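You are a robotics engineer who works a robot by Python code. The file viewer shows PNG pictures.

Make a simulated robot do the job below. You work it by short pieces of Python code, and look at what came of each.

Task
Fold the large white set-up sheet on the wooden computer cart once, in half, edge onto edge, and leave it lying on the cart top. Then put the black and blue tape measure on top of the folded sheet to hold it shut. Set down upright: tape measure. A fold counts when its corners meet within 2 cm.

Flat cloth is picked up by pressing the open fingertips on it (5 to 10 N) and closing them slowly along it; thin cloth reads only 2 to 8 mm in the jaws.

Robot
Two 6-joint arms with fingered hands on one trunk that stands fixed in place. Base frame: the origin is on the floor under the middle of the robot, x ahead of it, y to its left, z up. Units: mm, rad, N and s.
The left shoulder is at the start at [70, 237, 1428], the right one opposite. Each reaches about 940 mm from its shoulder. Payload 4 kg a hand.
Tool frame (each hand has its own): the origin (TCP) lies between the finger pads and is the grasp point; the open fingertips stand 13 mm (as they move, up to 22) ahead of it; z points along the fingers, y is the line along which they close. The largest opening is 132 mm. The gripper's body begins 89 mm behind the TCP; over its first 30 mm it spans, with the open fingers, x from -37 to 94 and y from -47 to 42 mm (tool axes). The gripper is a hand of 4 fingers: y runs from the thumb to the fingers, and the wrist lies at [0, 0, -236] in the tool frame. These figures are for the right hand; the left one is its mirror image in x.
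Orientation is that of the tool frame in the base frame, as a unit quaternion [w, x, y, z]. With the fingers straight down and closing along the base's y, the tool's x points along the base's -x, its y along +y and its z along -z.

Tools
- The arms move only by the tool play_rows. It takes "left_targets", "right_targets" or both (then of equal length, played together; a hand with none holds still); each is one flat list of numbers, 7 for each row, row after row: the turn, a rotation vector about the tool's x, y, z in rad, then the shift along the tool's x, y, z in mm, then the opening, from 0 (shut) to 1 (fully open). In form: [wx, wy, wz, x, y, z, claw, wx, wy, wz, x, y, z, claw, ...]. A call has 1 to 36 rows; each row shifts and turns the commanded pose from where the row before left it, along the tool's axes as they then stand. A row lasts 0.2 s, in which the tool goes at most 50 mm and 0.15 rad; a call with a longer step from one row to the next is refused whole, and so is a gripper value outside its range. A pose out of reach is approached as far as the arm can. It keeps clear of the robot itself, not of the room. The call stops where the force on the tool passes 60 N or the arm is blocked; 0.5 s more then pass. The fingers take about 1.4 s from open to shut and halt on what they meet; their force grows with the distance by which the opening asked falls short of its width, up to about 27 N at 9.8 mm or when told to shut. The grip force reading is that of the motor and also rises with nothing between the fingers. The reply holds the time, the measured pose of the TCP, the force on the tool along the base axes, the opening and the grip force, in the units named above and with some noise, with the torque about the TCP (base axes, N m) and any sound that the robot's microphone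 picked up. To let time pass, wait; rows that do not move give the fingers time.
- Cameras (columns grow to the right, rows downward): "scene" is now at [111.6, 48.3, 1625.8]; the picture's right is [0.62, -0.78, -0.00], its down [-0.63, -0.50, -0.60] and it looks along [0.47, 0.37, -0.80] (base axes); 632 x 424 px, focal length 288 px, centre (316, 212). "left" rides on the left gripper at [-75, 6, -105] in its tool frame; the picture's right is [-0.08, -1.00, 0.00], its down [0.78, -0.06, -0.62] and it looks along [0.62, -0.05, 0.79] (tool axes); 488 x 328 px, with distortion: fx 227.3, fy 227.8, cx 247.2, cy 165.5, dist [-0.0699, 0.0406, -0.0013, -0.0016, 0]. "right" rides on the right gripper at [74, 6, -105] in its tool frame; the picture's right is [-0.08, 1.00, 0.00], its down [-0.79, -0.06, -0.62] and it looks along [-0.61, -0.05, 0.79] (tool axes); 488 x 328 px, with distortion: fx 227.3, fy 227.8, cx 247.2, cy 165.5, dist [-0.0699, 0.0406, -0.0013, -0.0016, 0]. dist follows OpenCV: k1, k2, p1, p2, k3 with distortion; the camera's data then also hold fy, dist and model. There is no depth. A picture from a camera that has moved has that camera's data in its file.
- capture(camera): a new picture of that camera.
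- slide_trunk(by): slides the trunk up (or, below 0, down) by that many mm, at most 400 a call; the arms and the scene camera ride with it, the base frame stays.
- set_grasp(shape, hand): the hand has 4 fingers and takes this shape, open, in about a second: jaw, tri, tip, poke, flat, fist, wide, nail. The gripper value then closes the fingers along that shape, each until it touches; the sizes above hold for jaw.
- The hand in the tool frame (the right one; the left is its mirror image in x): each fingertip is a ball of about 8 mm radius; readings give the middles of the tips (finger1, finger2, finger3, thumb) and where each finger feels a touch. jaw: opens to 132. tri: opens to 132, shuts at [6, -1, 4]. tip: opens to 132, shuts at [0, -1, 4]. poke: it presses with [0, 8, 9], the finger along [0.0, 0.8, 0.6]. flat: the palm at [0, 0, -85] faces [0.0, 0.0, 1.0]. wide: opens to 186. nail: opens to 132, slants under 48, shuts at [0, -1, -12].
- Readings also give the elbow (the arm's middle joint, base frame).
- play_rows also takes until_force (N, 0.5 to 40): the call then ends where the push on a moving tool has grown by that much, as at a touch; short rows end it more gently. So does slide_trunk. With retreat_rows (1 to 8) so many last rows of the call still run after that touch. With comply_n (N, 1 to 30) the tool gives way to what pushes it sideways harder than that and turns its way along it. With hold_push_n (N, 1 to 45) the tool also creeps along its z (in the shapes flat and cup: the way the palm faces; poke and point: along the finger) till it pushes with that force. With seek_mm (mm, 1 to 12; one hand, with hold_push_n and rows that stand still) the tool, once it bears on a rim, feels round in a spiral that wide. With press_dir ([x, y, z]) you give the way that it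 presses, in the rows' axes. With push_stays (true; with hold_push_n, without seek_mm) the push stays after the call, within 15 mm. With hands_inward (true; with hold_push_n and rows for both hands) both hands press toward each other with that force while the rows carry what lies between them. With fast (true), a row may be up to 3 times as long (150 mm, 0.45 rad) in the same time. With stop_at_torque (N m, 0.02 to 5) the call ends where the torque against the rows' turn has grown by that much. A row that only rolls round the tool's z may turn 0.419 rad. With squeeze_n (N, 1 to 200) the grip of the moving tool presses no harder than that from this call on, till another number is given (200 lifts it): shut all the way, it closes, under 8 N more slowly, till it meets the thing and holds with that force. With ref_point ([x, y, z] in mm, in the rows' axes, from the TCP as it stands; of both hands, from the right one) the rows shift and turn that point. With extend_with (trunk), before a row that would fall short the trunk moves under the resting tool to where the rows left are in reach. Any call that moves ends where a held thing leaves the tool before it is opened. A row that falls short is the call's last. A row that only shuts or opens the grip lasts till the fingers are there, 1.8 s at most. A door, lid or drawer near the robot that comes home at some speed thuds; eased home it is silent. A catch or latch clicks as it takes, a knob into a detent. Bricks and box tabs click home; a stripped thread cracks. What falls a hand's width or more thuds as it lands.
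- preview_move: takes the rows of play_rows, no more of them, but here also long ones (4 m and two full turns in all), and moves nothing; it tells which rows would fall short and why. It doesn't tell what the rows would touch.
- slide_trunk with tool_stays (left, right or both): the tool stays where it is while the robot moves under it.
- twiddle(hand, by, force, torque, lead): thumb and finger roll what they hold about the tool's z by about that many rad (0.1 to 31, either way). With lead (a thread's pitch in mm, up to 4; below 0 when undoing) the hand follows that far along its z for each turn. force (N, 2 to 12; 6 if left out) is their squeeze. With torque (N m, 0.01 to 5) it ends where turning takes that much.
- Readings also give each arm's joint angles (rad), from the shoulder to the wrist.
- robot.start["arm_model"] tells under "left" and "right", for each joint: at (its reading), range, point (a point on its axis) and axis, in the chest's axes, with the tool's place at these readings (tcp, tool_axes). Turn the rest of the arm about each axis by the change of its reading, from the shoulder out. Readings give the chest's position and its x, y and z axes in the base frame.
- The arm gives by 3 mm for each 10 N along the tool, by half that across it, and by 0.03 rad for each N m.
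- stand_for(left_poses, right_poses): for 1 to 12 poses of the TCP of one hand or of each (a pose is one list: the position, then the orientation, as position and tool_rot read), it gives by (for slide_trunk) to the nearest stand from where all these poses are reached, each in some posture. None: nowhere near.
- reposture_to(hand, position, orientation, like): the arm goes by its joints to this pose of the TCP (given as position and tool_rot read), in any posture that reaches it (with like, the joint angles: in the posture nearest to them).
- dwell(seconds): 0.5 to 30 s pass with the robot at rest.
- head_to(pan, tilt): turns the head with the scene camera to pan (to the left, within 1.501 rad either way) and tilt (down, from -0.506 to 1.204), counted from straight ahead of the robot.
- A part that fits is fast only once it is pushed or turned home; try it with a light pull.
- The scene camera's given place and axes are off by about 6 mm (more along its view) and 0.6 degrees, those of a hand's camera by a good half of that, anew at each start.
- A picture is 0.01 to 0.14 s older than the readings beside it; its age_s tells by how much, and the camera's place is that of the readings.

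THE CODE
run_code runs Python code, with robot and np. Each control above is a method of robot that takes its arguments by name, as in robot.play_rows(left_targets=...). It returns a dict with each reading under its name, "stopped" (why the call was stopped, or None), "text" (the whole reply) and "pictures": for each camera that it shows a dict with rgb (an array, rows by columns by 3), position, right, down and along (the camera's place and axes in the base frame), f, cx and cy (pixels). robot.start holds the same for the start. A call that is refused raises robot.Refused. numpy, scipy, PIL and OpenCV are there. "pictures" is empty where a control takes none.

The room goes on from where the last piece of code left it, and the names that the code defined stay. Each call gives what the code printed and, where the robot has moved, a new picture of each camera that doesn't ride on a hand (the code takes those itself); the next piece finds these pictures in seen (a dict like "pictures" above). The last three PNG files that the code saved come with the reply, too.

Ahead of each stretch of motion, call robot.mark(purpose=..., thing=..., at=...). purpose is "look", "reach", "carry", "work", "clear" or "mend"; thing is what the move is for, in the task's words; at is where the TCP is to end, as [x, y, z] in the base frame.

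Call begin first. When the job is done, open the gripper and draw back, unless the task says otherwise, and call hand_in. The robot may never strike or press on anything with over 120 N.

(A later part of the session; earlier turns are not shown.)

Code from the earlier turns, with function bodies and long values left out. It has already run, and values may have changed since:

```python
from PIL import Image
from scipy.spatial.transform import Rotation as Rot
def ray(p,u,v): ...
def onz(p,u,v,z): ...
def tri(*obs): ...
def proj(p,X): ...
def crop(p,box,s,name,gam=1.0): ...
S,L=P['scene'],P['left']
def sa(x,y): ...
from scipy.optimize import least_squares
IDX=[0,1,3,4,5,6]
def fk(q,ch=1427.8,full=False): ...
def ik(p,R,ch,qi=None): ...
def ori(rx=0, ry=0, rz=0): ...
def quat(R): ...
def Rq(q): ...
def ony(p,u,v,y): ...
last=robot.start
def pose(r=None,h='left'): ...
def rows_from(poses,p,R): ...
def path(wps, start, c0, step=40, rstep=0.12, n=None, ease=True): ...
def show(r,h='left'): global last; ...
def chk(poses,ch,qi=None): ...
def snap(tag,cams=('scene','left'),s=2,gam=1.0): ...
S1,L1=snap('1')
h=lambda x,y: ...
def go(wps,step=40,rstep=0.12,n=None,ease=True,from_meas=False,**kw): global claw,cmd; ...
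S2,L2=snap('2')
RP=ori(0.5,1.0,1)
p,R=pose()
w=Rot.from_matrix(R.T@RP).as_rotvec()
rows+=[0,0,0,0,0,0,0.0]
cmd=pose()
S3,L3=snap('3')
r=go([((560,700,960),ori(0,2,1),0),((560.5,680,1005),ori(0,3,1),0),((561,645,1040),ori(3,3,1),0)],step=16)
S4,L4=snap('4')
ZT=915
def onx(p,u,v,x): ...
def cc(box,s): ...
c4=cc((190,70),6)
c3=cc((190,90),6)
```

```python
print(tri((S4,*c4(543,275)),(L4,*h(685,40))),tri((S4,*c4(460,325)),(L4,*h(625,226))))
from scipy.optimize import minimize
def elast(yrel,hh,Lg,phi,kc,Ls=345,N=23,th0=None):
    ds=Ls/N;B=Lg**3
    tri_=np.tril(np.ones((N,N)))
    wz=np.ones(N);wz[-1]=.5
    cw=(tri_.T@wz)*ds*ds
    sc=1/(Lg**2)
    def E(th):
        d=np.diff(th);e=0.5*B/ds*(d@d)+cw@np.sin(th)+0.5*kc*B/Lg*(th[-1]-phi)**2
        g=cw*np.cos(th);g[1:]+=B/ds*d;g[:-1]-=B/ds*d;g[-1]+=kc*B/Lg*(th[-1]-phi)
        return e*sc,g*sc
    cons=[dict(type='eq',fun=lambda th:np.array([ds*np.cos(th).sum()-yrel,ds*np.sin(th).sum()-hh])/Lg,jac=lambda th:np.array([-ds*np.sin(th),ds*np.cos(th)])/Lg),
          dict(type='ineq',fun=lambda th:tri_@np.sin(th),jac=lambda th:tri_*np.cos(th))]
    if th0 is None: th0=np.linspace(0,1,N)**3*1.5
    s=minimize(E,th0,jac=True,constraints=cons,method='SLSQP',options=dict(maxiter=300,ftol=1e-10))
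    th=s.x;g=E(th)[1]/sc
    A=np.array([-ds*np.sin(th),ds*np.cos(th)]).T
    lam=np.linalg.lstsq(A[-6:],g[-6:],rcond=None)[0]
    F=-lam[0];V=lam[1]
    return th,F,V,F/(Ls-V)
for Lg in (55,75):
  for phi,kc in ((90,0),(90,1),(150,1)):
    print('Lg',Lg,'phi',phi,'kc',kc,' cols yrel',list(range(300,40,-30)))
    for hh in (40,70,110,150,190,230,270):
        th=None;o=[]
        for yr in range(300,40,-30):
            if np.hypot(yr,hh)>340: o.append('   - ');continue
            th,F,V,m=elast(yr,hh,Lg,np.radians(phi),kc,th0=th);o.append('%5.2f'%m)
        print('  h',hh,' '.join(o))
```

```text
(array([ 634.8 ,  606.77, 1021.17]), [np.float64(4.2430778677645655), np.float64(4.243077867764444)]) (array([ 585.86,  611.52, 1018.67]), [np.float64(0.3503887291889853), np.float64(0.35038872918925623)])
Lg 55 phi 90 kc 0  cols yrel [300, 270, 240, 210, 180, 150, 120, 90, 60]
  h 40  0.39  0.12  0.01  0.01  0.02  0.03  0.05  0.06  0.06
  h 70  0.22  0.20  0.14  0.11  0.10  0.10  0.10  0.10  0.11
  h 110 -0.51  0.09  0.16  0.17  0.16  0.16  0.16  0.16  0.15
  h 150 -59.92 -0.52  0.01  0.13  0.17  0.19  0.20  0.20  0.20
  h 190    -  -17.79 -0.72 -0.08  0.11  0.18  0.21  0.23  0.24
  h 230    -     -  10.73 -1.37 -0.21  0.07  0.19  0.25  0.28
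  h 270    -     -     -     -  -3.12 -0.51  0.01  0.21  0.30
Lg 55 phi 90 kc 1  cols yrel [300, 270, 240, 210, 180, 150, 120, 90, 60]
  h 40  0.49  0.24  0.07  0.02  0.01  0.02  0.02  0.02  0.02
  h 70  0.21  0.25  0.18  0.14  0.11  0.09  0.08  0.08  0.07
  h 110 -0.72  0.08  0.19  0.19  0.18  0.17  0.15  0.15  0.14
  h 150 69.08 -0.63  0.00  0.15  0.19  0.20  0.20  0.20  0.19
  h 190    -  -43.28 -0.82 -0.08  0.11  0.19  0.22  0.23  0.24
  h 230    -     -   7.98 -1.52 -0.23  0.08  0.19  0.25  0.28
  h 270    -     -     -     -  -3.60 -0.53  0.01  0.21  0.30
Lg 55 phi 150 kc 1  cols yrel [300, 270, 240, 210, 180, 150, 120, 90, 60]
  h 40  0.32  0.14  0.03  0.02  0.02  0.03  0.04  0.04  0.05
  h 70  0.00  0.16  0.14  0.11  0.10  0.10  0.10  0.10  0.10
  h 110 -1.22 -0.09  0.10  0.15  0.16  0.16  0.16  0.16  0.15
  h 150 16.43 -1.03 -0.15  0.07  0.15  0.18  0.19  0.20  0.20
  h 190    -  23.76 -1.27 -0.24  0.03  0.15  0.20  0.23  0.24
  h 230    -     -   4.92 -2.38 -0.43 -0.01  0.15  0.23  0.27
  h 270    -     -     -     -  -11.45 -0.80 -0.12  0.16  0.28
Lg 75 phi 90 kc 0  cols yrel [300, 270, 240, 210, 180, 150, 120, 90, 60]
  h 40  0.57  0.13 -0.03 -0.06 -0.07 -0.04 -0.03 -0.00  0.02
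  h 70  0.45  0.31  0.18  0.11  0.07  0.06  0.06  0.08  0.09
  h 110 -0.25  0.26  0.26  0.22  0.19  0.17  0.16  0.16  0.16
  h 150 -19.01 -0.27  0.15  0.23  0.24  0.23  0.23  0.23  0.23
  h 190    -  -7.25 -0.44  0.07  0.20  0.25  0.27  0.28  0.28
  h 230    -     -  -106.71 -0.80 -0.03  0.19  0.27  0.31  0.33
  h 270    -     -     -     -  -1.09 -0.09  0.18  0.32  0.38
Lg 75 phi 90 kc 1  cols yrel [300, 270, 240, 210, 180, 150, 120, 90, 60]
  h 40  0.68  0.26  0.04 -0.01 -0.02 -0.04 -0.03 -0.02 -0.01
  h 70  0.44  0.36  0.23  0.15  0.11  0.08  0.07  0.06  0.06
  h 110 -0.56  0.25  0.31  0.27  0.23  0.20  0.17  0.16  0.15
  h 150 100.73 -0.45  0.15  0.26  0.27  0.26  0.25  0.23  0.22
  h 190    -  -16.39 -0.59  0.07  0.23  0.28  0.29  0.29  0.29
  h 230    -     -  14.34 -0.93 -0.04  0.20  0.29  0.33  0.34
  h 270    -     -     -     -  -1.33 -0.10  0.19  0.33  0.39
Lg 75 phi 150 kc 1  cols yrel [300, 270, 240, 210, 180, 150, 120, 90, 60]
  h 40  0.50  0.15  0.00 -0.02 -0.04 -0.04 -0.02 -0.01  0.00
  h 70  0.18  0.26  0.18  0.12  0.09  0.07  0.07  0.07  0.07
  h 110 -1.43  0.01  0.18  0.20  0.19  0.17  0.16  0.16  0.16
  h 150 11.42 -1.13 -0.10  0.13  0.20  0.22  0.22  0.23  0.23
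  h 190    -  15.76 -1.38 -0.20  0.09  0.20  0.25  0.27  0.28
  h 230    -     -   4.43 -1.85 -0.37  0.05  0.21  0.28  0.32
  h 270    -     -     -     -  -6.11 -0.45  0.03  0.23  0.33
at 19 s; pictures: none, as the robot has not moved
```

```python
wps=[((562,630,1042),ori(25,3,0),0),((563,600,1040),ori(50,3,0),0),((564,560,1025),ori(70,3,0),0),((563,500,1000),ori(78,3,0),0),((560,430,985),ori(75,3,0),0)]
pp=path(wps,cmd,0,step=16,rstep=0.09)
chk(pp,1341)
print(robot.preview_move(left_targets=rows_from(pp,*cmd))['text'])
# mirror for right arm
for y in (170,200,230,260):
  for t in (45,60,75):
    for ch in (1341,1428):
      q,e=ik(np.array([560,-y,935.]),ori(-t,0,0),ch);print(y,t,ch,q,round(e,1))
```

```text
[ 561.08  644.19 1040.29] [ 0.68  0.83  0.    1.16  0.6  -1.87  1.24] 0.0 elb [ 245.28  501.86 1173.38]
[ 561.26  642.19 1040.84] [ 0.65  0.82  0.    1.22  0.55 -1.87  1.26] 0.0 elb [ 241.99  499.34 1166.17]
[ 561.49  639.02 1041.42] [ 0.62  0.8   0.    1.29  0.47 -1.87  1.28] 0.0 elb [ 238.64  494.68 1156.25]
[ 561.72  635.36 1041.81] [ 0.58  0.78  0.    1.36  0.37 -1.88  1.29] 0.0 elb [ 236.32  488.39 1145.78]
[ 561.94  631.29 1041.99] [ 0.56  0.75  0.    1.42  0.27 -1.88  1.29] 0.0 elb [ 234.77  480.39 1134.65]
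[ 562.14  626.81 1041.96] [ 0.53  0.71  0.    1.47  0.16 -1.88  1.29] 0.0 elb [ 233.93  470.46 1122.84]
[ 562.34  621.65 1041.75] [ 0.51  0.67  0.    1.51  0.03 -1.87  1.28] 0.0 elb [ 233.47  458.51 1110.39]
[ 562.53  615.81 1041.38] [ 0.48  0.62  0.    1.54 -0.1  -1.86  1.26] 0.0 elb [ 233.03  444.66 1097.54]
[ 562.73  609.34 1040.87] [ 0.46  0.57  0.    1.57 -0.23 -1.85  1.25] 0.0 elb [ 232.35  429.08 1084.63]
[ 562.93  602.24 1040.22] [ 0.44  0.51  0.    1.58 -0.37 -1.82  1.23] 0.0 elb [ 231.21  412.07 1072.03]
[ 563.19  594.32 1038.89] [ 0.42  0.45  0.    1.59 -0.51 -1.78  1.22] 0.0 elb [ 229.38  393.75 1059.91]
[ 563.51  585.08 1035.66] [ 0.4   0.39  0.    1.59 -0.65 -1.74  1.22] 0.0 elb [ 226.6   373.94 1048.22]
[ 563.82  574.71 1031.22] [ 0.38  0.33  0.    1.57 -0.79 -1.69  1.23] 0.0 elb [ 223.08  353.49 1037.69]
[ 563.99  563.46 1026.39] [ 0.36  0.27  0.    1.55 -0.93 -1.64  1.26] 0.0 elb [ 219.19  333.38 1028.8 ]
[ 563.96  551.21 1021.3 ] [ 0.34  0.23  0.    1.53 -1.02 -1.61  1.28] 0.0 elb [ 216.7   317.48 1023.15]
[ 563.78  537.29 1014.94] [ 0.33  0.18  0.    1.51 -1.09 -1.59  1.3 ] 0.0 elb [ 214.57  302.05 1018.66]
[ 563.5   522.38 1008.25] [ 0.32  0.14  0.    1.49 -1.17 -1.57  1.33] 0.0 elb [ 212.42  286.24 1014.91]
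[ 563.17  507.22 1002.3 ] [ 0.32  0.1   0.    1.47 -1.24 -1.56  1.36] 0.0 elb [ 210.51  270.91 1012.12]
[562.8  492.38 997.85] [ 0.31  0.06  0.    1.46 -1.29 -1.56  1.37] 0.0 elb [ 209.49  257.74 1010.58]
[562.29 477.46 993.93] [ 0.31  0.03  0.    1.46 -1.31 -1.56  1.38] 0.0 elb [ 208.9   245.74 1009.79]
[561.66 462.35 990.42] [ 0.31 -0.01  0.    1.46 -1.34 -1.57  1.38] 0.0 elb [ 208.21  233.59 1009.39]
[560.91 447.05 987.47] [ 0.31 -0.04  0.    1.46 -1.36 -1.57  1.38] 0.0 elb [ 207.44  221.29 1009.41]
[560.3  435.45 985.69] [ 0.31 -0.07  0.    1.46 -1.38 -1.58  1.38] 0.0 elb [ 206.83  211.96 1009.73]
[560. 430. 985.] [ 0.3  -0.08  0.    1.46 -1.38 -1.58  1.38] 0.0 elb [ 206.54  207.58 1009.96]
every row is in reach
left fingertips at the last pose, as now bent (base frame): [[584.0, 428.0, 978.0], [561.0, 438.0, 992.0], [538.0, 430.0, 977.0], [561.0, 429.0, 979.0]]
170 45 1341 [ 0.51 -0.4   0.    1.15  0.54 -1.6   1.76] 35.4
170 45 1428 [ 0.47 -0.4   0.    0.98  0.48 -1.38  1.66] 15.3
170 60 1341 [ 0.4  -0.4   0.    1.22  0.69 -1.51  1.71] 6.1
170 60 1428 [ 0.42 -0.36  0.    0.96  0.74 -1.32  1.54] 0.0
170 75 1341 [ 0.38 -0.34  0.    1.12  1.   -1.42  1.57] 0.0
170 75 1428 [ 0.49 -0.28  0.    0.71  1.12 -1.28  1.29] 0.0
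200 45 1341 [ 0.58 -0.4   0.    0.98  0.6  -1.53  1.74] 50.6
200 45 1428 [ 0.57 -0.4   0.    0.78  0.55 -1.31  1.62] 29.3
200 60 1341 [ 0.47 -0.4   0.    1.07  0.75 -1.46  1.66] 22.0
200 60 1428 [ 0.46 -0.4   0.    0.88  0.72 -1.26  1.53] 0.0
200 75 1341 [ 0.4  -0.39  0.    1.06  0.96 -1.37  1.55] 0.0
200 75 1428 [ 0.53 -0.32  0.    0.61  1.12 -1.22  1.25] 0.0
230 45 1341 [ 0.7  -0.4   0.    0.76  0.67 -1.45  1.69] 65.0
230 45 1428 [ 0.96 -0.4   0.    0.03  0.79 -1.02  1.42] 40.0
230 60 1341 [ 0.56 -0.4   0.    0.89  0.82 -1.4   1.61] 37.3
230 60 1428 [ 0.57 -0.4   0.    0.66  0.8  -1.18  1.46] 12.3
230 75 1341 [ 0.48 -0.4   0.    0.91  1.   -1.33  1.49] 10.9
230 75 1428 [ 0.61 -0.36  0.    0.46  1.15 -1.14  1.19] 0.0
260 45 1341 [ 1.08 -0.4   0.    0.03  0.88 -1.18  1.46] 75.3
260 45 1428 [ 0.94 -0.4   0.    0.03  0.87 -1.    1.35] 53.5
260 60 1341 [ 0.71 -0.4   0.    0.59  0.91 -1.31  1.5 ] 51.5
260 60 1428 [ 0.89 -0.4   0.    0.03  1.08 -0.98  1.18] 22.3
260 75 1341 [ 0.61 -0.4   0.    0.65  1.1  -1.27  1.38] 25.7
260 75 1428 [ 0.75 -0.39  0.    0.18  1.25 -1.03  1.06] 2.8
at 19 s; pictures: scene
```

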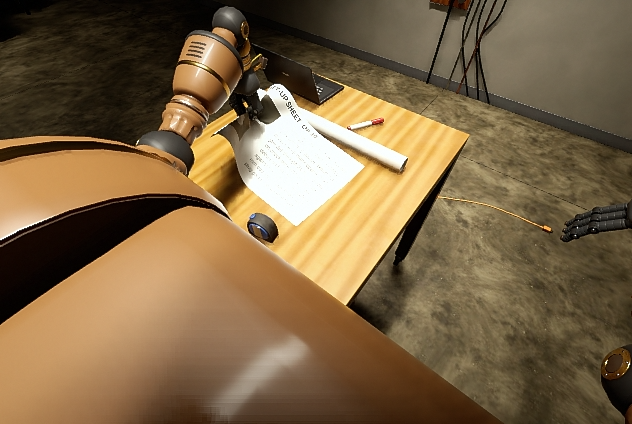

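```python
r=robot.slide_trunk(by=85,tool_stays='left');show(r)
cmd=pose()
r=go([((561,632,1042),ori(25,3,0),0),((562,610,1042),ori(50,3,0),0),((563,580,1035),ori(70,3,0),0)],step=16,rstep=0.09)
S5,L5=snap('5')
crop(S5,(190,90,400,270),5,'a.png',1.3)
```

```text
t 21.3 stopped None
  position [560.7, 644.5, 1033.5]
  tool_rot [0.027, -0.009, 0.999, 0.022]
  wrist_force [-0.4, 0.6, -0.3]
  wrist_torque [-0.01, 0.03, -0.02]
  finger_gap 0.0
  grip_force 26.6
  fingertips [[-22.9, -3.1, -0.2], [-0.3, 13.3, 4.8], [23.0, -3.5, 0.2], [0.0, -1.0, -0.3]]
  joint angles [0.602, 0.782, 0.0, 1.019, 0.609, -1.681, 1.199]
  chest [0.3, -0.8, 1427.0]
t 24.9 stopped None
  position [564.7, 580.4, 1035.2]
  tool_rot [0.019, 0.014, 0.817, 0.576]
  wrist_force [-0.6, 0.0, -0.3]
  wrist_torque [-0.05, 0.0, 0.0]
  finger_gap 0.0
  grip_force 26.7
  fingertips [[-23.2, -6.6, -1.2], [-0.1, 15.2, 7.1], [23.5, -5.1, -0.1], [-0.7, 1.7, -0.4]]
  joint angles [0.328, 0.264, 0.0, 1.342, -0.967, -1.503, 1.449]
  chest [0.3, -0.9, 1427.0]
  > left joints allow a turn about the tool's z of: [4.363, -1.571]
at 25 s; pictures: scene, scene.png, left.png, a.png
```

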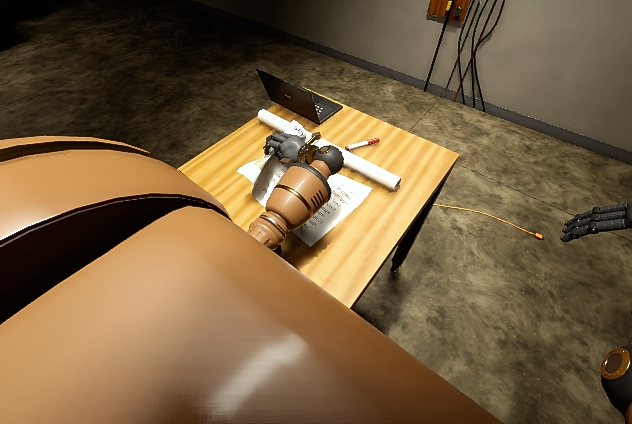

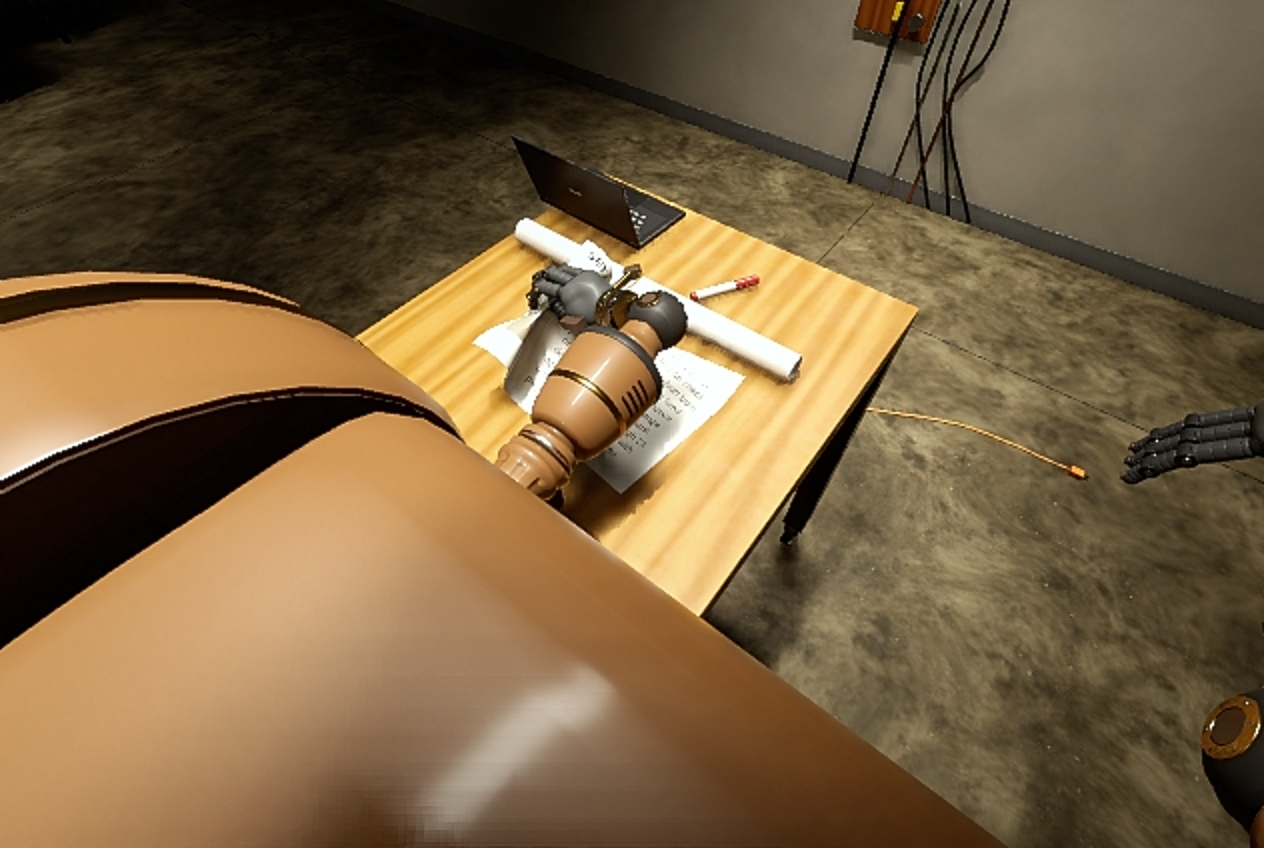

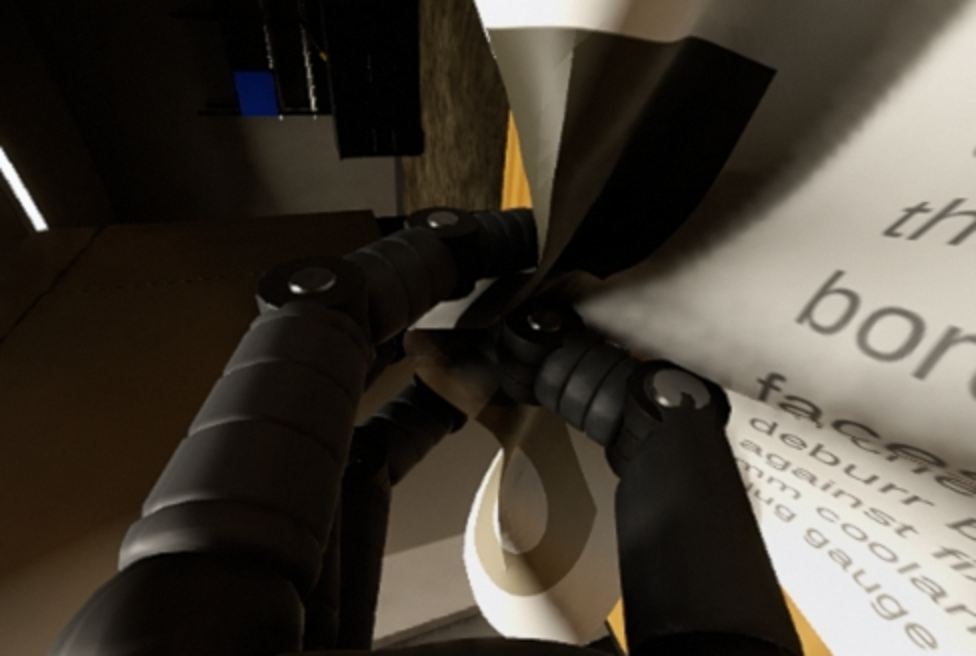

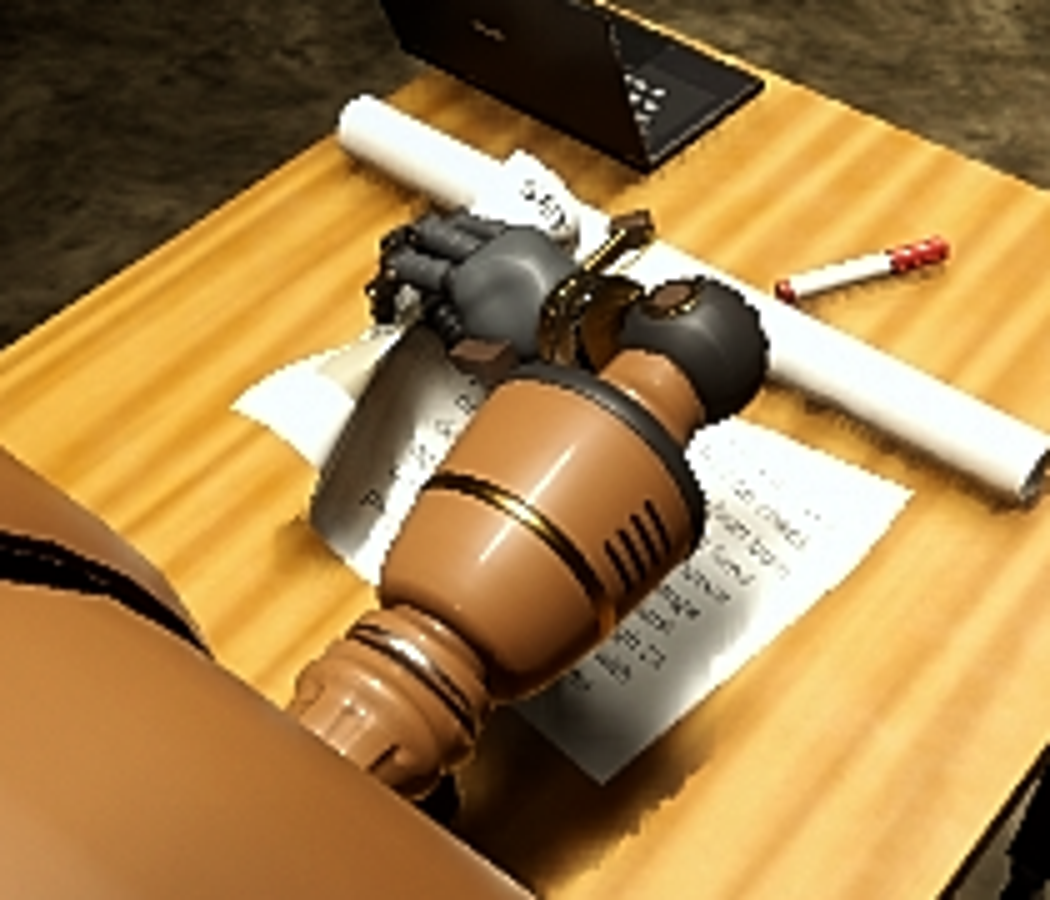

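```python
c5=cc((190,90),5)
print(onz(S5,*c5(603,785),ZT),onz(S5,*c5(914,492),ZT))
for xy in [(500,700),(380,590),(340,555),(312,522),(315,490),(325,470),(280,435),(231,407)]:
    print(onx(S5,*c5(*xy),425),onz(S5,*c5(*xy),ZT))
print(onx(S5,*c5(520,150),700))
```

```text
[425.94 318.74 915.  ] [726.16 297.93 915.  ]
[425.   394.15 932.66] [432.99 402.96 915.  ]
[425.   484.41 964.02] [448.23 516.72 915.  ]
[425.   515.34 972.76] [452.74 556.67 915.  ]
[425.   534.82 988.31] [461.07 590.8  915.  ]
[ 425.    523.37 1024.02] [481.81 609.47 915.  ]
[ 425.    509.12 1050.01] [498.54 617.22 915.  ]
[ 425.    542.78 1055.5 ] [502.26 664.66 915.  ]
[ 425.    583.46 1051.82] [499.75 711.09 915.  ]
[ 700.    608.23 1056.98]
at 25 s; pictures: none, as the robot has not moved
```

```python
r=go([((568,550,1012),ori(78,3,-2),0),((572,500,992),ori(82,3,-4),0)],step=12,rstep=0.06)
S6,L6=snap('6')
crop(S6,(210,110,420,290),5,'a.png',1.3)
```

```text
t 27.7 stopped None
  position [572.4, 500.6, 992.8]
  tool_rot [0.041, 0.045, 0.754, 0.654]
  wrist_force [-0.6, 0.3, 0.4]
  wrist_torque [-0.02, 0.01, 0.01]
  finger_gap 0.0
  grip_force 27.2
  fingertips [[-23.2, -6.6, -1.2], [-0.1, 15.2, 7.1], [23.5, -5.1, -0.1], [0.5, 2.0, -1.0]]
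  joint angles [0.305, 0.061, 0.0, 1.154, -1.386, -1.41, 1.667]
  chest [0.3, -0.9, 1427.0]
  > left joints allow a turn about the tool's z of: [4.538, -1.222]
at 28 s; pictures: scene, scene.png, left.png, a.png
```

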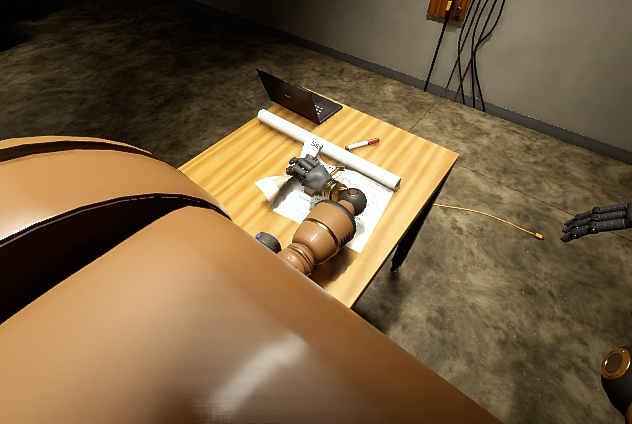

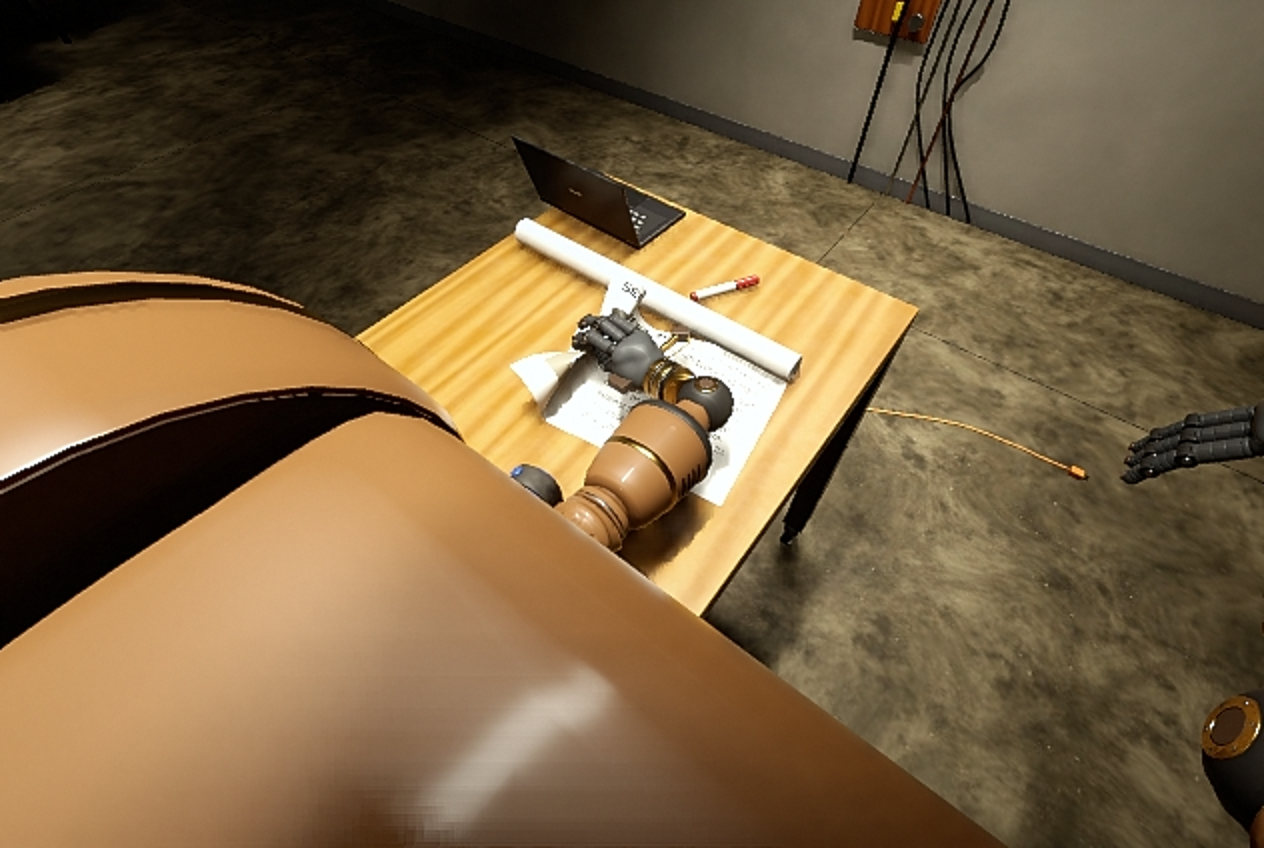

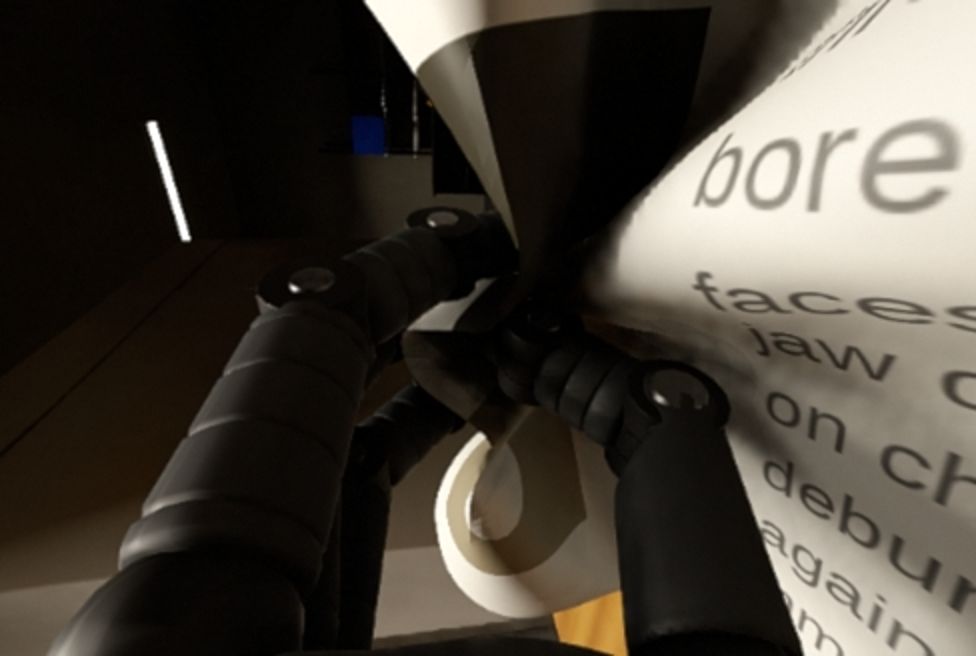

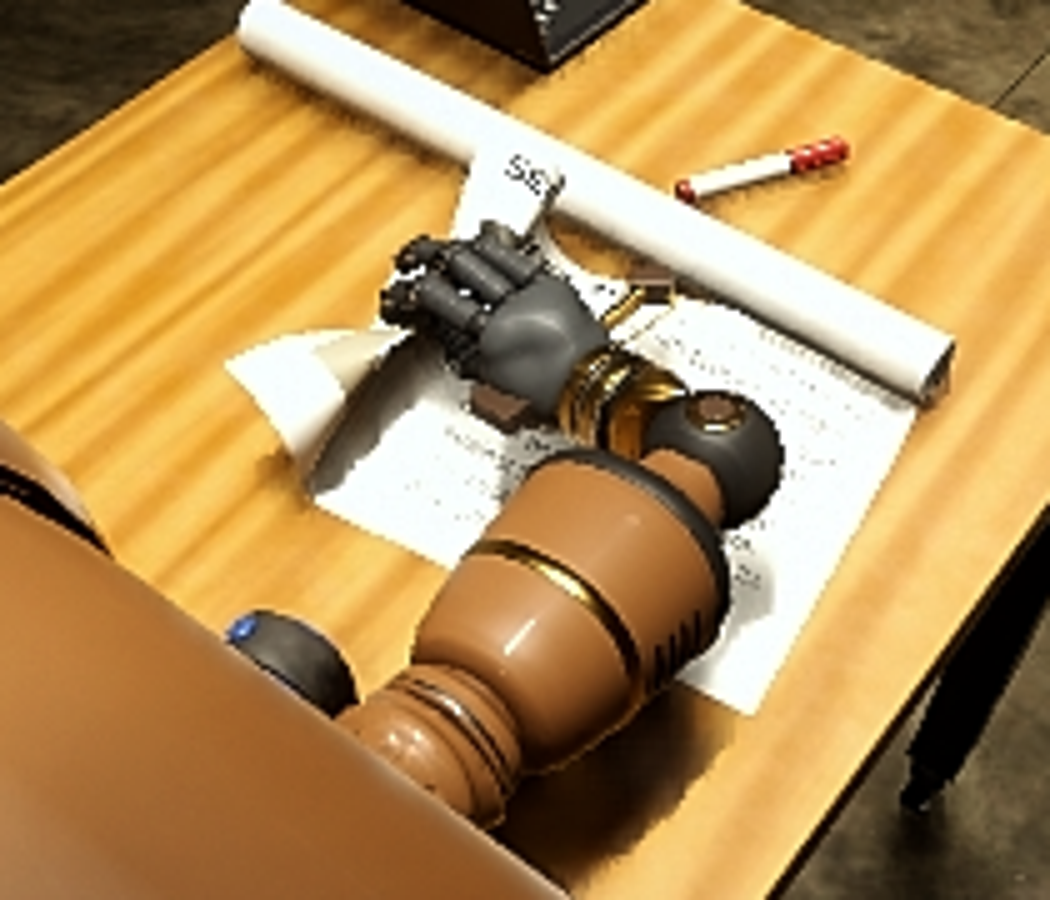

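```python
c6=cc((210,110),5)
print(onz(S6,*c6(752,716),ZT),onz(S6,*c6(918,410),ZT))
for xy in [(680,685),(455,567),(380,530),(315,503),(305,480),(290,445),(255,400),(223,365)]:
    print(onx(S6,*c6(*xy),480),onz(S6,*c6(*xy),ZT))
print()
for xy in [(800,355),(700,300),(620,280),(570,265),(540,235),(555,200),(565,175)]:
    print(onx(S6,*c6(*xy),750),onz(S6,*c6(*xy),ZT))
print('roll end',tri((S1,*h(796,367)),(S2,*h(808,329))),tri((S1,*h(522,229)),(S2,*h(514,188))))
print('cart',onz(S2,*h(939,269),ZT),onz(S2,*h(694,609),ZT),onz(L,*h(557,546),ZT),onz(L,*h(722,0),ZT))
crop(S6,(245,130,405,260),7,'a.png',2.2)
crop(L6,(170,0,488,328),3.5,'b.png',0.5)
```

```text
[496.91 196.95 915.  ] [754.93 236.19 915.  ]
[480.   235.69 930.66] [488.31 239.92 915.  ]
[480.   400.99 898.03] [471.4  392.76 915.  ]
[480.   464.81 882.71] [463.98 446.69 915.  ]
[480.   525.53 861.99] [454.42 492.39 915.  ]
[480.   531.22 882.29] [463.78 509.96 915.  ]
[480.   539.33 912.24] [478.57 537.43 915.  ]
[480.   565.55 937.45] [492.02 582.42 915.  ]
[480.   590.66 953.25] [500.97 621.53 915.  ]

[750.   323.33 913.89] [749.  322.9 915. ]
[750.   405.16 915.52] [750.47 405.42 915.  ]
[750.   472.91 894.31] [731.94 460.9  915.  ]
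[750.   518.31 882.61] [722.16 497.81 915.  ]
[750.   546.77 896.19] [733.53 533.91 915.  ]
[750.   533.28 936.91] [770.31 548.71 915.  ]
[750.   524.83 963.96] [797.26 560.11 915.  ]
roll end (array([794.47, 242.01, 917.71]), [np.float64(0.36619546254983487), np.float64(0.366195462549879)]) (array([744.69, 825.05, 961.88]), [np.float64(0.6222145574445915), np.float64(0.6222145574447573)])
cart [1068.38  137.65  915.  ] [325.01 131.6  915.  ] [246.91 126.48 915.  ] [776.84 132.62 915.  ]
at 28 s; pictures: a.png, b.png
```

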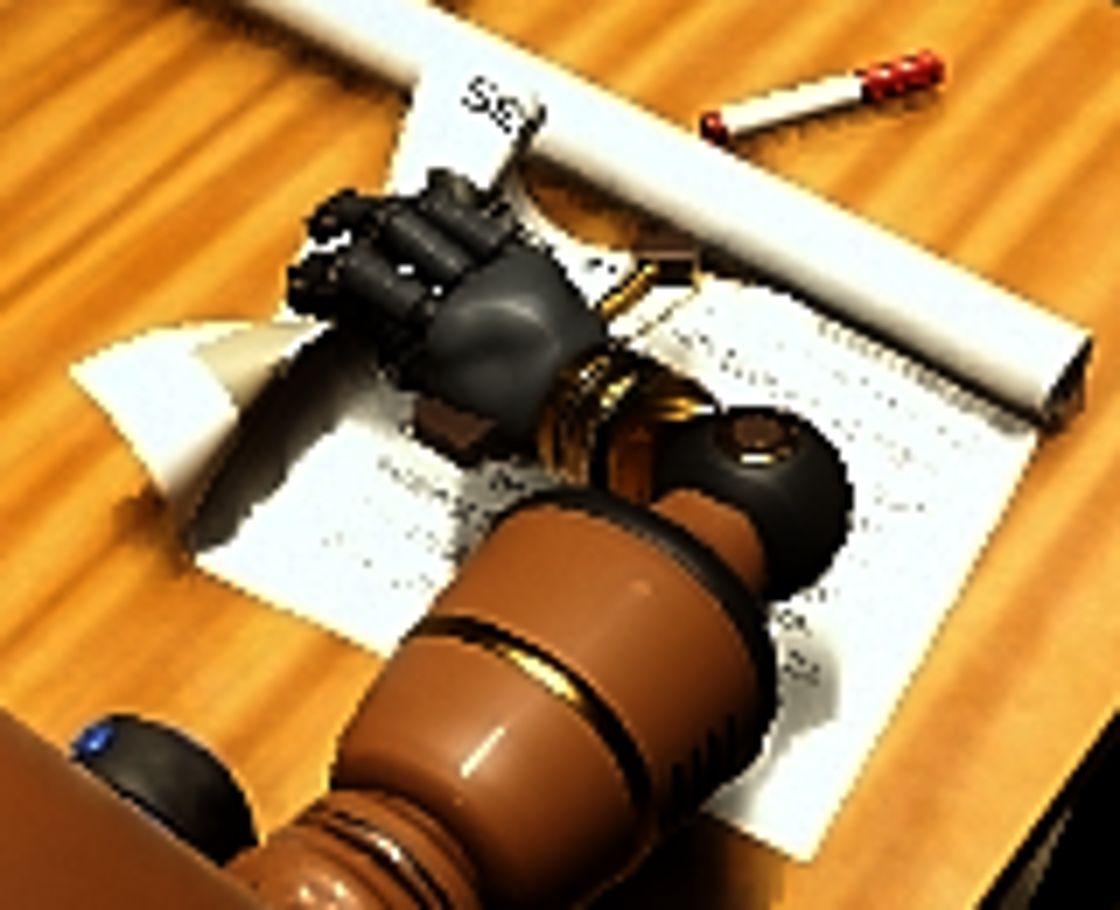

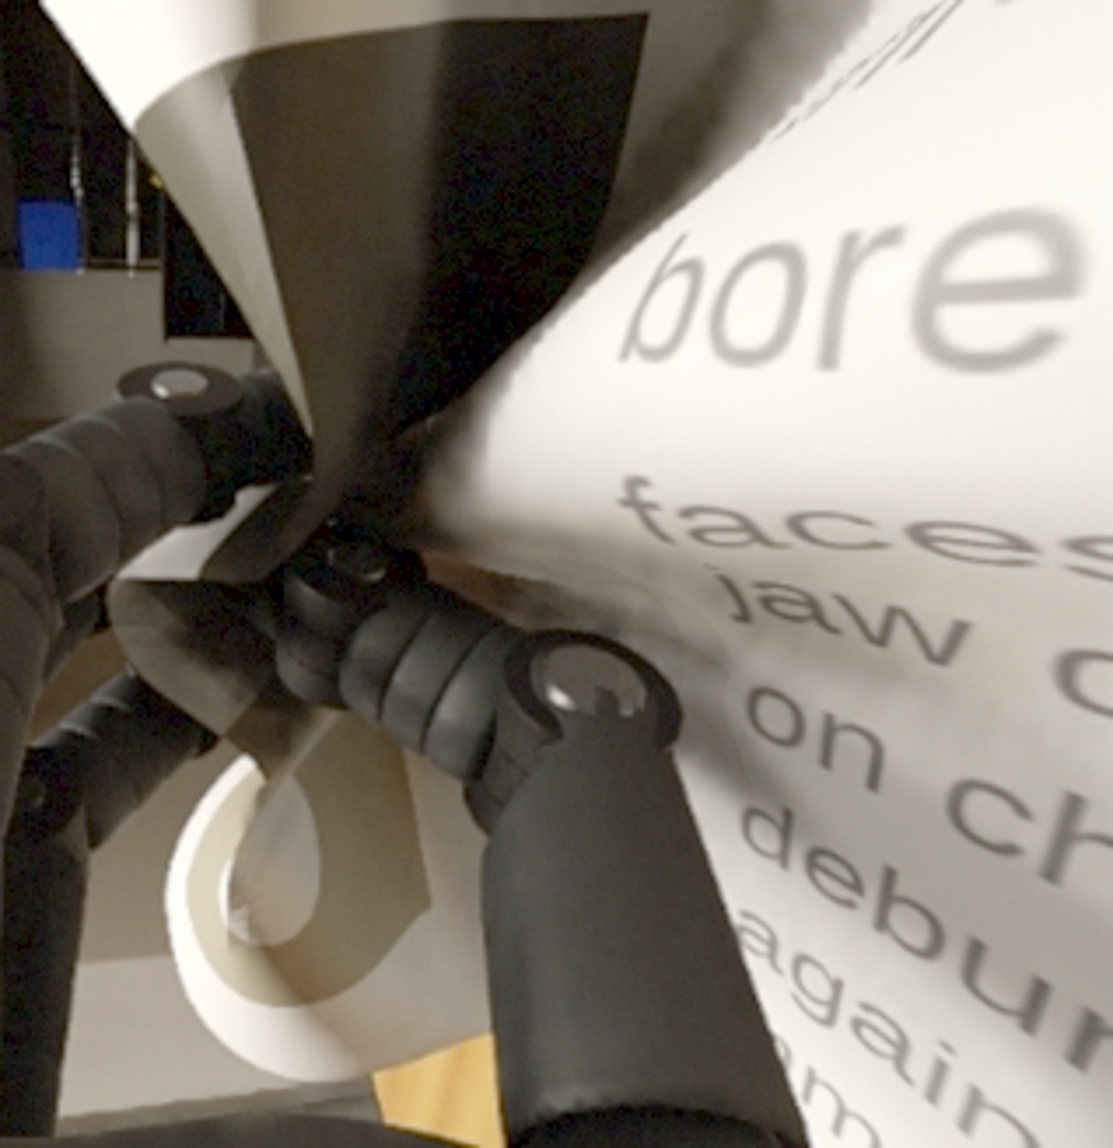

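```python
ARM={}
for hnd in ('left','right'):
    a=robot.start['arm_model'][hnd]
    ARM[hnd]=dict(q0=np.array(a['at']),rng=np.array(a['range']),pts=np.array(a['point']),axs=np.array(a['axis']),R0=np.array(a['tool_axes']).T,tcp0=np.array(a['tcp']))
def fkh(hnd,q,ch=1427.):
    A=ARM[hnd];R=np.eye(3);t=np.zeros(3);J=[]
    for i in range(7):
        J.append(R@A['pts'][i]+t+[0,0,ch])
        if i==2: continue
        Ri=Rot.from_rotvec(A['axs'][i]/np.linalg.norm(A['axs'][i])*(q[i]-A['q0'][i])).as_matrix()
        t=R@(A['pts'][i]-Ri@A['pts'][i])+t; R=R@Ri
    return R@A['tcp0']+t+[0,0,ch],R@A['R0'],np.array(J)
def ikh(hnd,p,R,qi,ch=1427.):
    A=ARM[hnd];g=A['rng'];qi=np.array(qi,float)
    def f(x):
        q=np.zeros(7);q[IDX]=x;pp,RR,_=fkh(hnd,q,ch)
        return np.r_[pp-p,200*Rot.from_matrix(RR@R.T).as_rotvec()]
    s=least_squares(f,np.clip(qi[IDX],g[IDX,0]+1e-4,g[IDX,1]-1e-4),bounds=(g[IDX,0],g[IDX,1]))
    q=np.zeros(7);q[IDX]=s.x
    return q,np.linalg.norm(s.fun)
def chkh(hnd,poses,ch=1427.,every=1):
    q=np.array(last[hnd+'_joint angles'])
    for i,(p,R,c) in enumerate(poses):
        q,e=ikh(hnd,np.array(p),R,q,ch);J=fkh(hnd,q,ch)[2]
        if i%every==0 or i==len(poses)-1: print(np.array(p).round(0),q,round(e,1),'elb',J[3].round(0),'wr',J[5].round(0))
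def orir(pitch,yaw,roll):
    a=np.radians(pitch)
    R=np.array([[0,np.sin(a),np.cos(a)],[1,0,0],[0,np.cos(a),-np.sin(a)]]).T
    return Rot.from_euler('z',yaw,degrees=True).as_matrix()@R@Rot.from_euler('z',roll,degrees=True).as_matrix()
for roll in (-16,):
    R=orir(22,0,roll);print(R@np.array([-23,40,5]),R@np.array([0,-42,4]),R@np.array([84,6,-105]))
for tgt,o in [((550,228,945),(22,0,-16)),((550,228,945),(22,8,-16)),((550,228,945),(18,8,-16)),((480,205,935),(22,0,-16)),((480,205,935),(22,-8,-16)),((480,190,935),(25,0,-16))]:
    pp=path([(tgt,orir(*o),0.5)],pose(last,'right'),1.0);print(tgt,o);chkh('right',pp,every=100)
```

```text
[ 44.79   0.48 -12.15] [-40.37  -0.63 -12.23] [-17.39 -66.49 115.73]
(550, 228, 945) (22, 0, -16)
[ 694. -225. 1108.] [ 0.92 -0.01  0.    1.06  0.02 -2.   -1.53] 0.0 elb [ 374. -233. 1235.] wr [ 699. -231. 1344.]
[550. 228. 945.] [ 0.47 -0.4   0.    0.78  0.89 -1.22 -0.43] 3.1 elb [ 248.  -97. 1148.] wr [ 553.    7. 1031.]
(550, 228, 945) (22, 8, -16)
[ 694. -225. 1108.] [ 0.92 -0.01  0.    1.06  0.02 -2.01 -1.53] 0.0 elb [ 374. -233. 1236.] wr [ 699. -230. 1344.]
[550. 228. 945.] [ 0.63 -0.38  0.    0.54  0.94 -1.26 -0.54] 0.0 elb [ 291. -104. 1177.] wr [ 580.   11. 1034.]
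(550, 228, 945) (18, 8, -16)
[ 694. -225. 1108.] [ 0.92 -0.01  0.    1.06  0.02 -2.01 -1.53] 0.0 elb [ 374. -233. 1236.] wr [ 700. -231. 1344.]
[550. 228. 945.] [ 0.69 -0.36  0.    0.39  1.06 -1.24 -0.64] 0.0 elb [ 307. -110. 1189.] wr [ 581.    5. 1018.]
(480, 205, 935) (22, 0, -16)
[ 693. -226. 1108.] [ 0.92 -0.01  0.    1.07  0.02 -2.01 -1.53] 0.5 elb [ 373. -233. 1234.] wr [ 698. -232. 1344.]
[480. 205. 935.] [ 0.22 -0.4   0.    1.1   0.86 -1.35 -0.43] 13.9 elb [ 172.  -97. 1112.] wr [ 491.  -25. 1010.]
(480, 205, 935) (22, -8, -16)
[ 693. -226. 1108.] [ 0.91 -0.01  0.    1.08  0.02 -2.01 -1.53] 0.4 elb [ 372. -234. 1233.] wr [ 697. -232. 1344.]
[480. 205. 935.] [ 0.15 -0.4   0.    1.16  0.9  -1.27 -0.41] 24.7 elb [ 149.  -97. 1106.] wr [ 469.  -32. 1000.]
(480, 190, 935) (25, 0, -16)
[ 692. -226. 1108.] [ 0.91 -0.01  0.    1.07  0.02 -2.01 -1.53] 0.6 elb [ 372. -233. 1233.] wr [ 697. -231. 1343.]
[480. 190. 935.] [ 0.19 -0.4   0.    1.18  0.79 -1.39 -0.38] 12.2 elb [ 164.  -97. 1110.] wr [ 490.  -34. 1023.]
at 28 s; pictures: none, as the robot has not moved
```

```python
from PIL import ImageDraw
def drawsim(seqs,name):
    im=Image.new('RGB',(1200,330*len(seqs)),'white');d=ImageDraw.Draw(im)
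    for k,(title,shapes) in enumerate(seqs):
        oy=330*k+310;d.text((5,330*k+5),title,fill='black');d.line([0,oy,1200,oy],fill='gray')
        for j,xy in enumerate(shapes):
            ox=20+j*165
            d.line([(ox+x*0.6,oy-z*0.6*1) for x,z in xy],fill=['red','blue','green'][j%3],width=2)
    im.save(name)
def shape(th,Ls):
    ds=Ls/len(th);return np.c_[np.r_[0,np.cumsum(np.cos(th))*ds],np.r_[0,np.cumsum(np.sin(th))*ds]]
seqs=[]
way=np.array([(285,75,60),(250,160,60),(190,215,62),(125,190,58),(85,115,45),(65,60,28),(60,35,15)],float)
for Lg,kc in ((70,1),(70,4),(100,4)):
    th=None;shs=[]
    for i in range(len(way)-1):
        for t in np.linspace(0,1,7)[(0 if i==0 else 1):]:
            yr,hh,tau=way[i]*(1-t)+way[i+1]*t
            th,F,V,m=elast(yr,hh,Lg,np.radians(tau+20),kc,Ls=325,N=26,th0=th)
            if (t==0 and i==0) or t==1: shs.append(shape(th,325))
    seqs.append((f'Lg{Lg} kc{kc}',shs))
drawsim(seqs,'a.png')
```

```text
at 28 s; pictures: a.png
```

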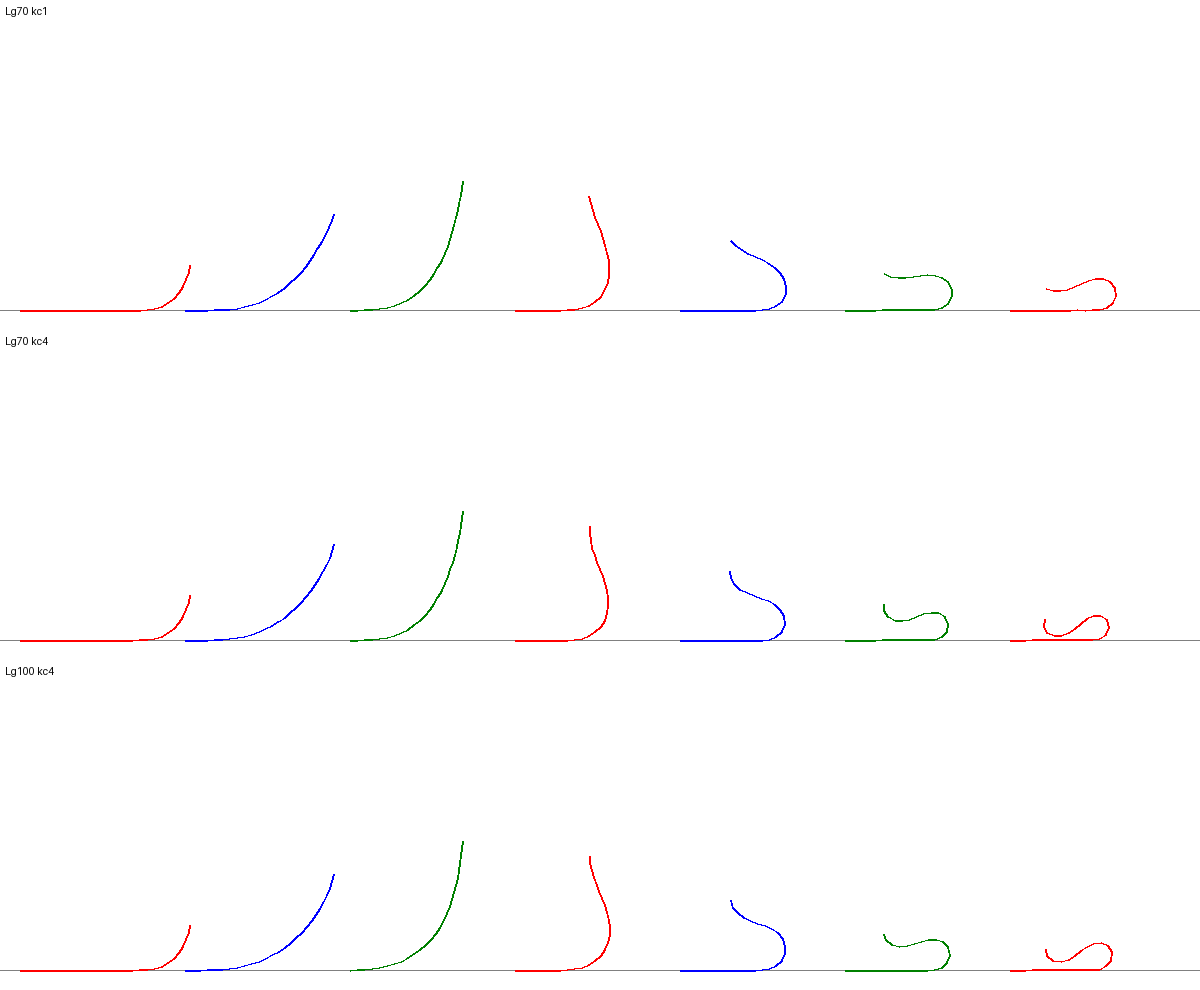

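```python
crop(S2,(340,130,420,185),12,'a.png',1.6)
def tangent_x(p,uv1,uv2,r,side):
    # plane through two silhouette pixels; axis at height ZT+r, offset r
    o,d1=ray(p,*uv1);_,d2=ray(p,*uv2);n=np.cross(d1,d2);n/=np.linalg.norm(n)
    if n[0]<0:n=-n
    return [ (side*r-(y-o[1])*n[1]-(ZT+r-o[2])*n[2])/n[0]+o[0] for y in (240,450,830)]
for r_ in (20,23,26):
    print(r_,'L near',np.array(tangent_x(L,h(514,93),h(0,52),r_,1)),'S far',np.array(tangent_x(S2,h(815,315),h(518,177),r_,-1)),'S near',np.array(tangent_x(S2,h(803,344),h(507,198),r_,1)))
for tgt,o in [((548,222,940),(20,8,-16)),((490,182,937),(20,0,-16)),((490,182,937),(20,5,-16)),((490,195,937),(20,8,-16))]:
    pp=path([(tgt,orir(*o),0.5)],pose(last,'right'),1.0);print(tgt,o);chkh('right',pp[-1:],every=100)
print('left')
chkh('left',[(np.array(p),ori(*o),0) for p,o in [((572,490,995),(62,3,0)),((575,430,1085),(62,3,0)),((578,370,1140),(62,5,0)),((580,305,1115),(58,5,0)),((580,265,1040),(45,5,0)),((580,245,985),(28,5,0)),((580,240,960),(15,3,0)),((580,215,950),(-20,0,0))]])
```

```text
20 L near [751.99 749.83 745.92] S far [779.25 778.02 775.79] S near [771.27 770.91 770.28]
23 L near [755.56 753.4  749.5 ] S far [771.2  769.96 767.73] S near [772.47 772.12 771.48]
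26 L near [759.14 756.98 753.07] S far [763.14 761.91 759.68] S near [773.68 773.33 772.69]
(548, 222, 940) (20, 8, -16)
[548. 222. 940.] [ 0.64 -0.36  0.    0.49  1.   -1.26 -0.59] 0.0 elb [ 295. -110. 1177.] wr [ 579.    2. 1021.]
(490, 182, 937) (20, 0, -16)
[490. 182. 937.] [ 0.2  -0.39  0.    1.17  0.86 -1.37 -0.4 ] 0.0 elb [ 165. -102. 1108.] wr [ 490.  -40. 1018.]
(490, 182, 937) (20, 5, -16)
[490. 182. 937.] [ 0.26 -0.37  0.    1.08  0.88 -1.42 -0.43] 0.0 elb [ 187. -107. 1113.] wr [ 509.  -39. 1018.]
(490, 195, 937) (20, 8, -16)
[490. 195. 937.] [ 0.32 -0.38  0.    0.99  0.87 -1.43 -0.46] 0.0 elb [ 203. -104. 1121.] wr [ 521.  -25. 1018.]
left
[572 490 995] [ 0.34  0.1   0.    1.34 -0.99 -1.55  1.47] 0.0 elb [ 217.  271. 1101.] wr [ 560.  282. 1106.]
[ 575  430 1085] [ 0.38 -0.04  0.    1.55 -1.13 -1.69  1.26] 0.0 elb [ 231.  223. 1106.] wr [ 563.  222. 1196.]
[ 578  370 1140] [ 0.42 -0.2   0.    1.64 -1.3  -1.7   1.14] 0.0 elb [ 240.  164. 1119.] wr [ 557.  162. 1251.]
[ 580  305 1115] [ 0.42 -0.34  0.    1.56 -1.36 -1.7   1.22] 0.0 elb [ 234.  117. 1131.] wr [ 559.  105. 1240.]
[ 580  265 1040] [ 0.39 -0.34  0.    1.5  -1.13 -1.73  1.36] 0.0 elb [ 226.  117. 1126.] wr [ 559.   99. 1206.]
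[580 245 985] [ 0.37 -0.25  0.    1.51 -0.75 -1.77  1.44] 0.0 elb [ 225.  147. 1116.] wr [ 559.  134. 1193.]
[580 240 960] [ 0.39 -0.14  0.    1.5  -0.41 -1.83  1.5 ] 0.0 elb [ 233.  187. 1111.] wr [ 568.  179. 1188.]
[580 215 950] [ 0.42  0.13  0.    1.41  0.49 -1.82  1.64] 0.0 elb [ 242.  284. 1115.] wr [ 580.  296. 1172.]
at 28 s; pictures: a.png
```

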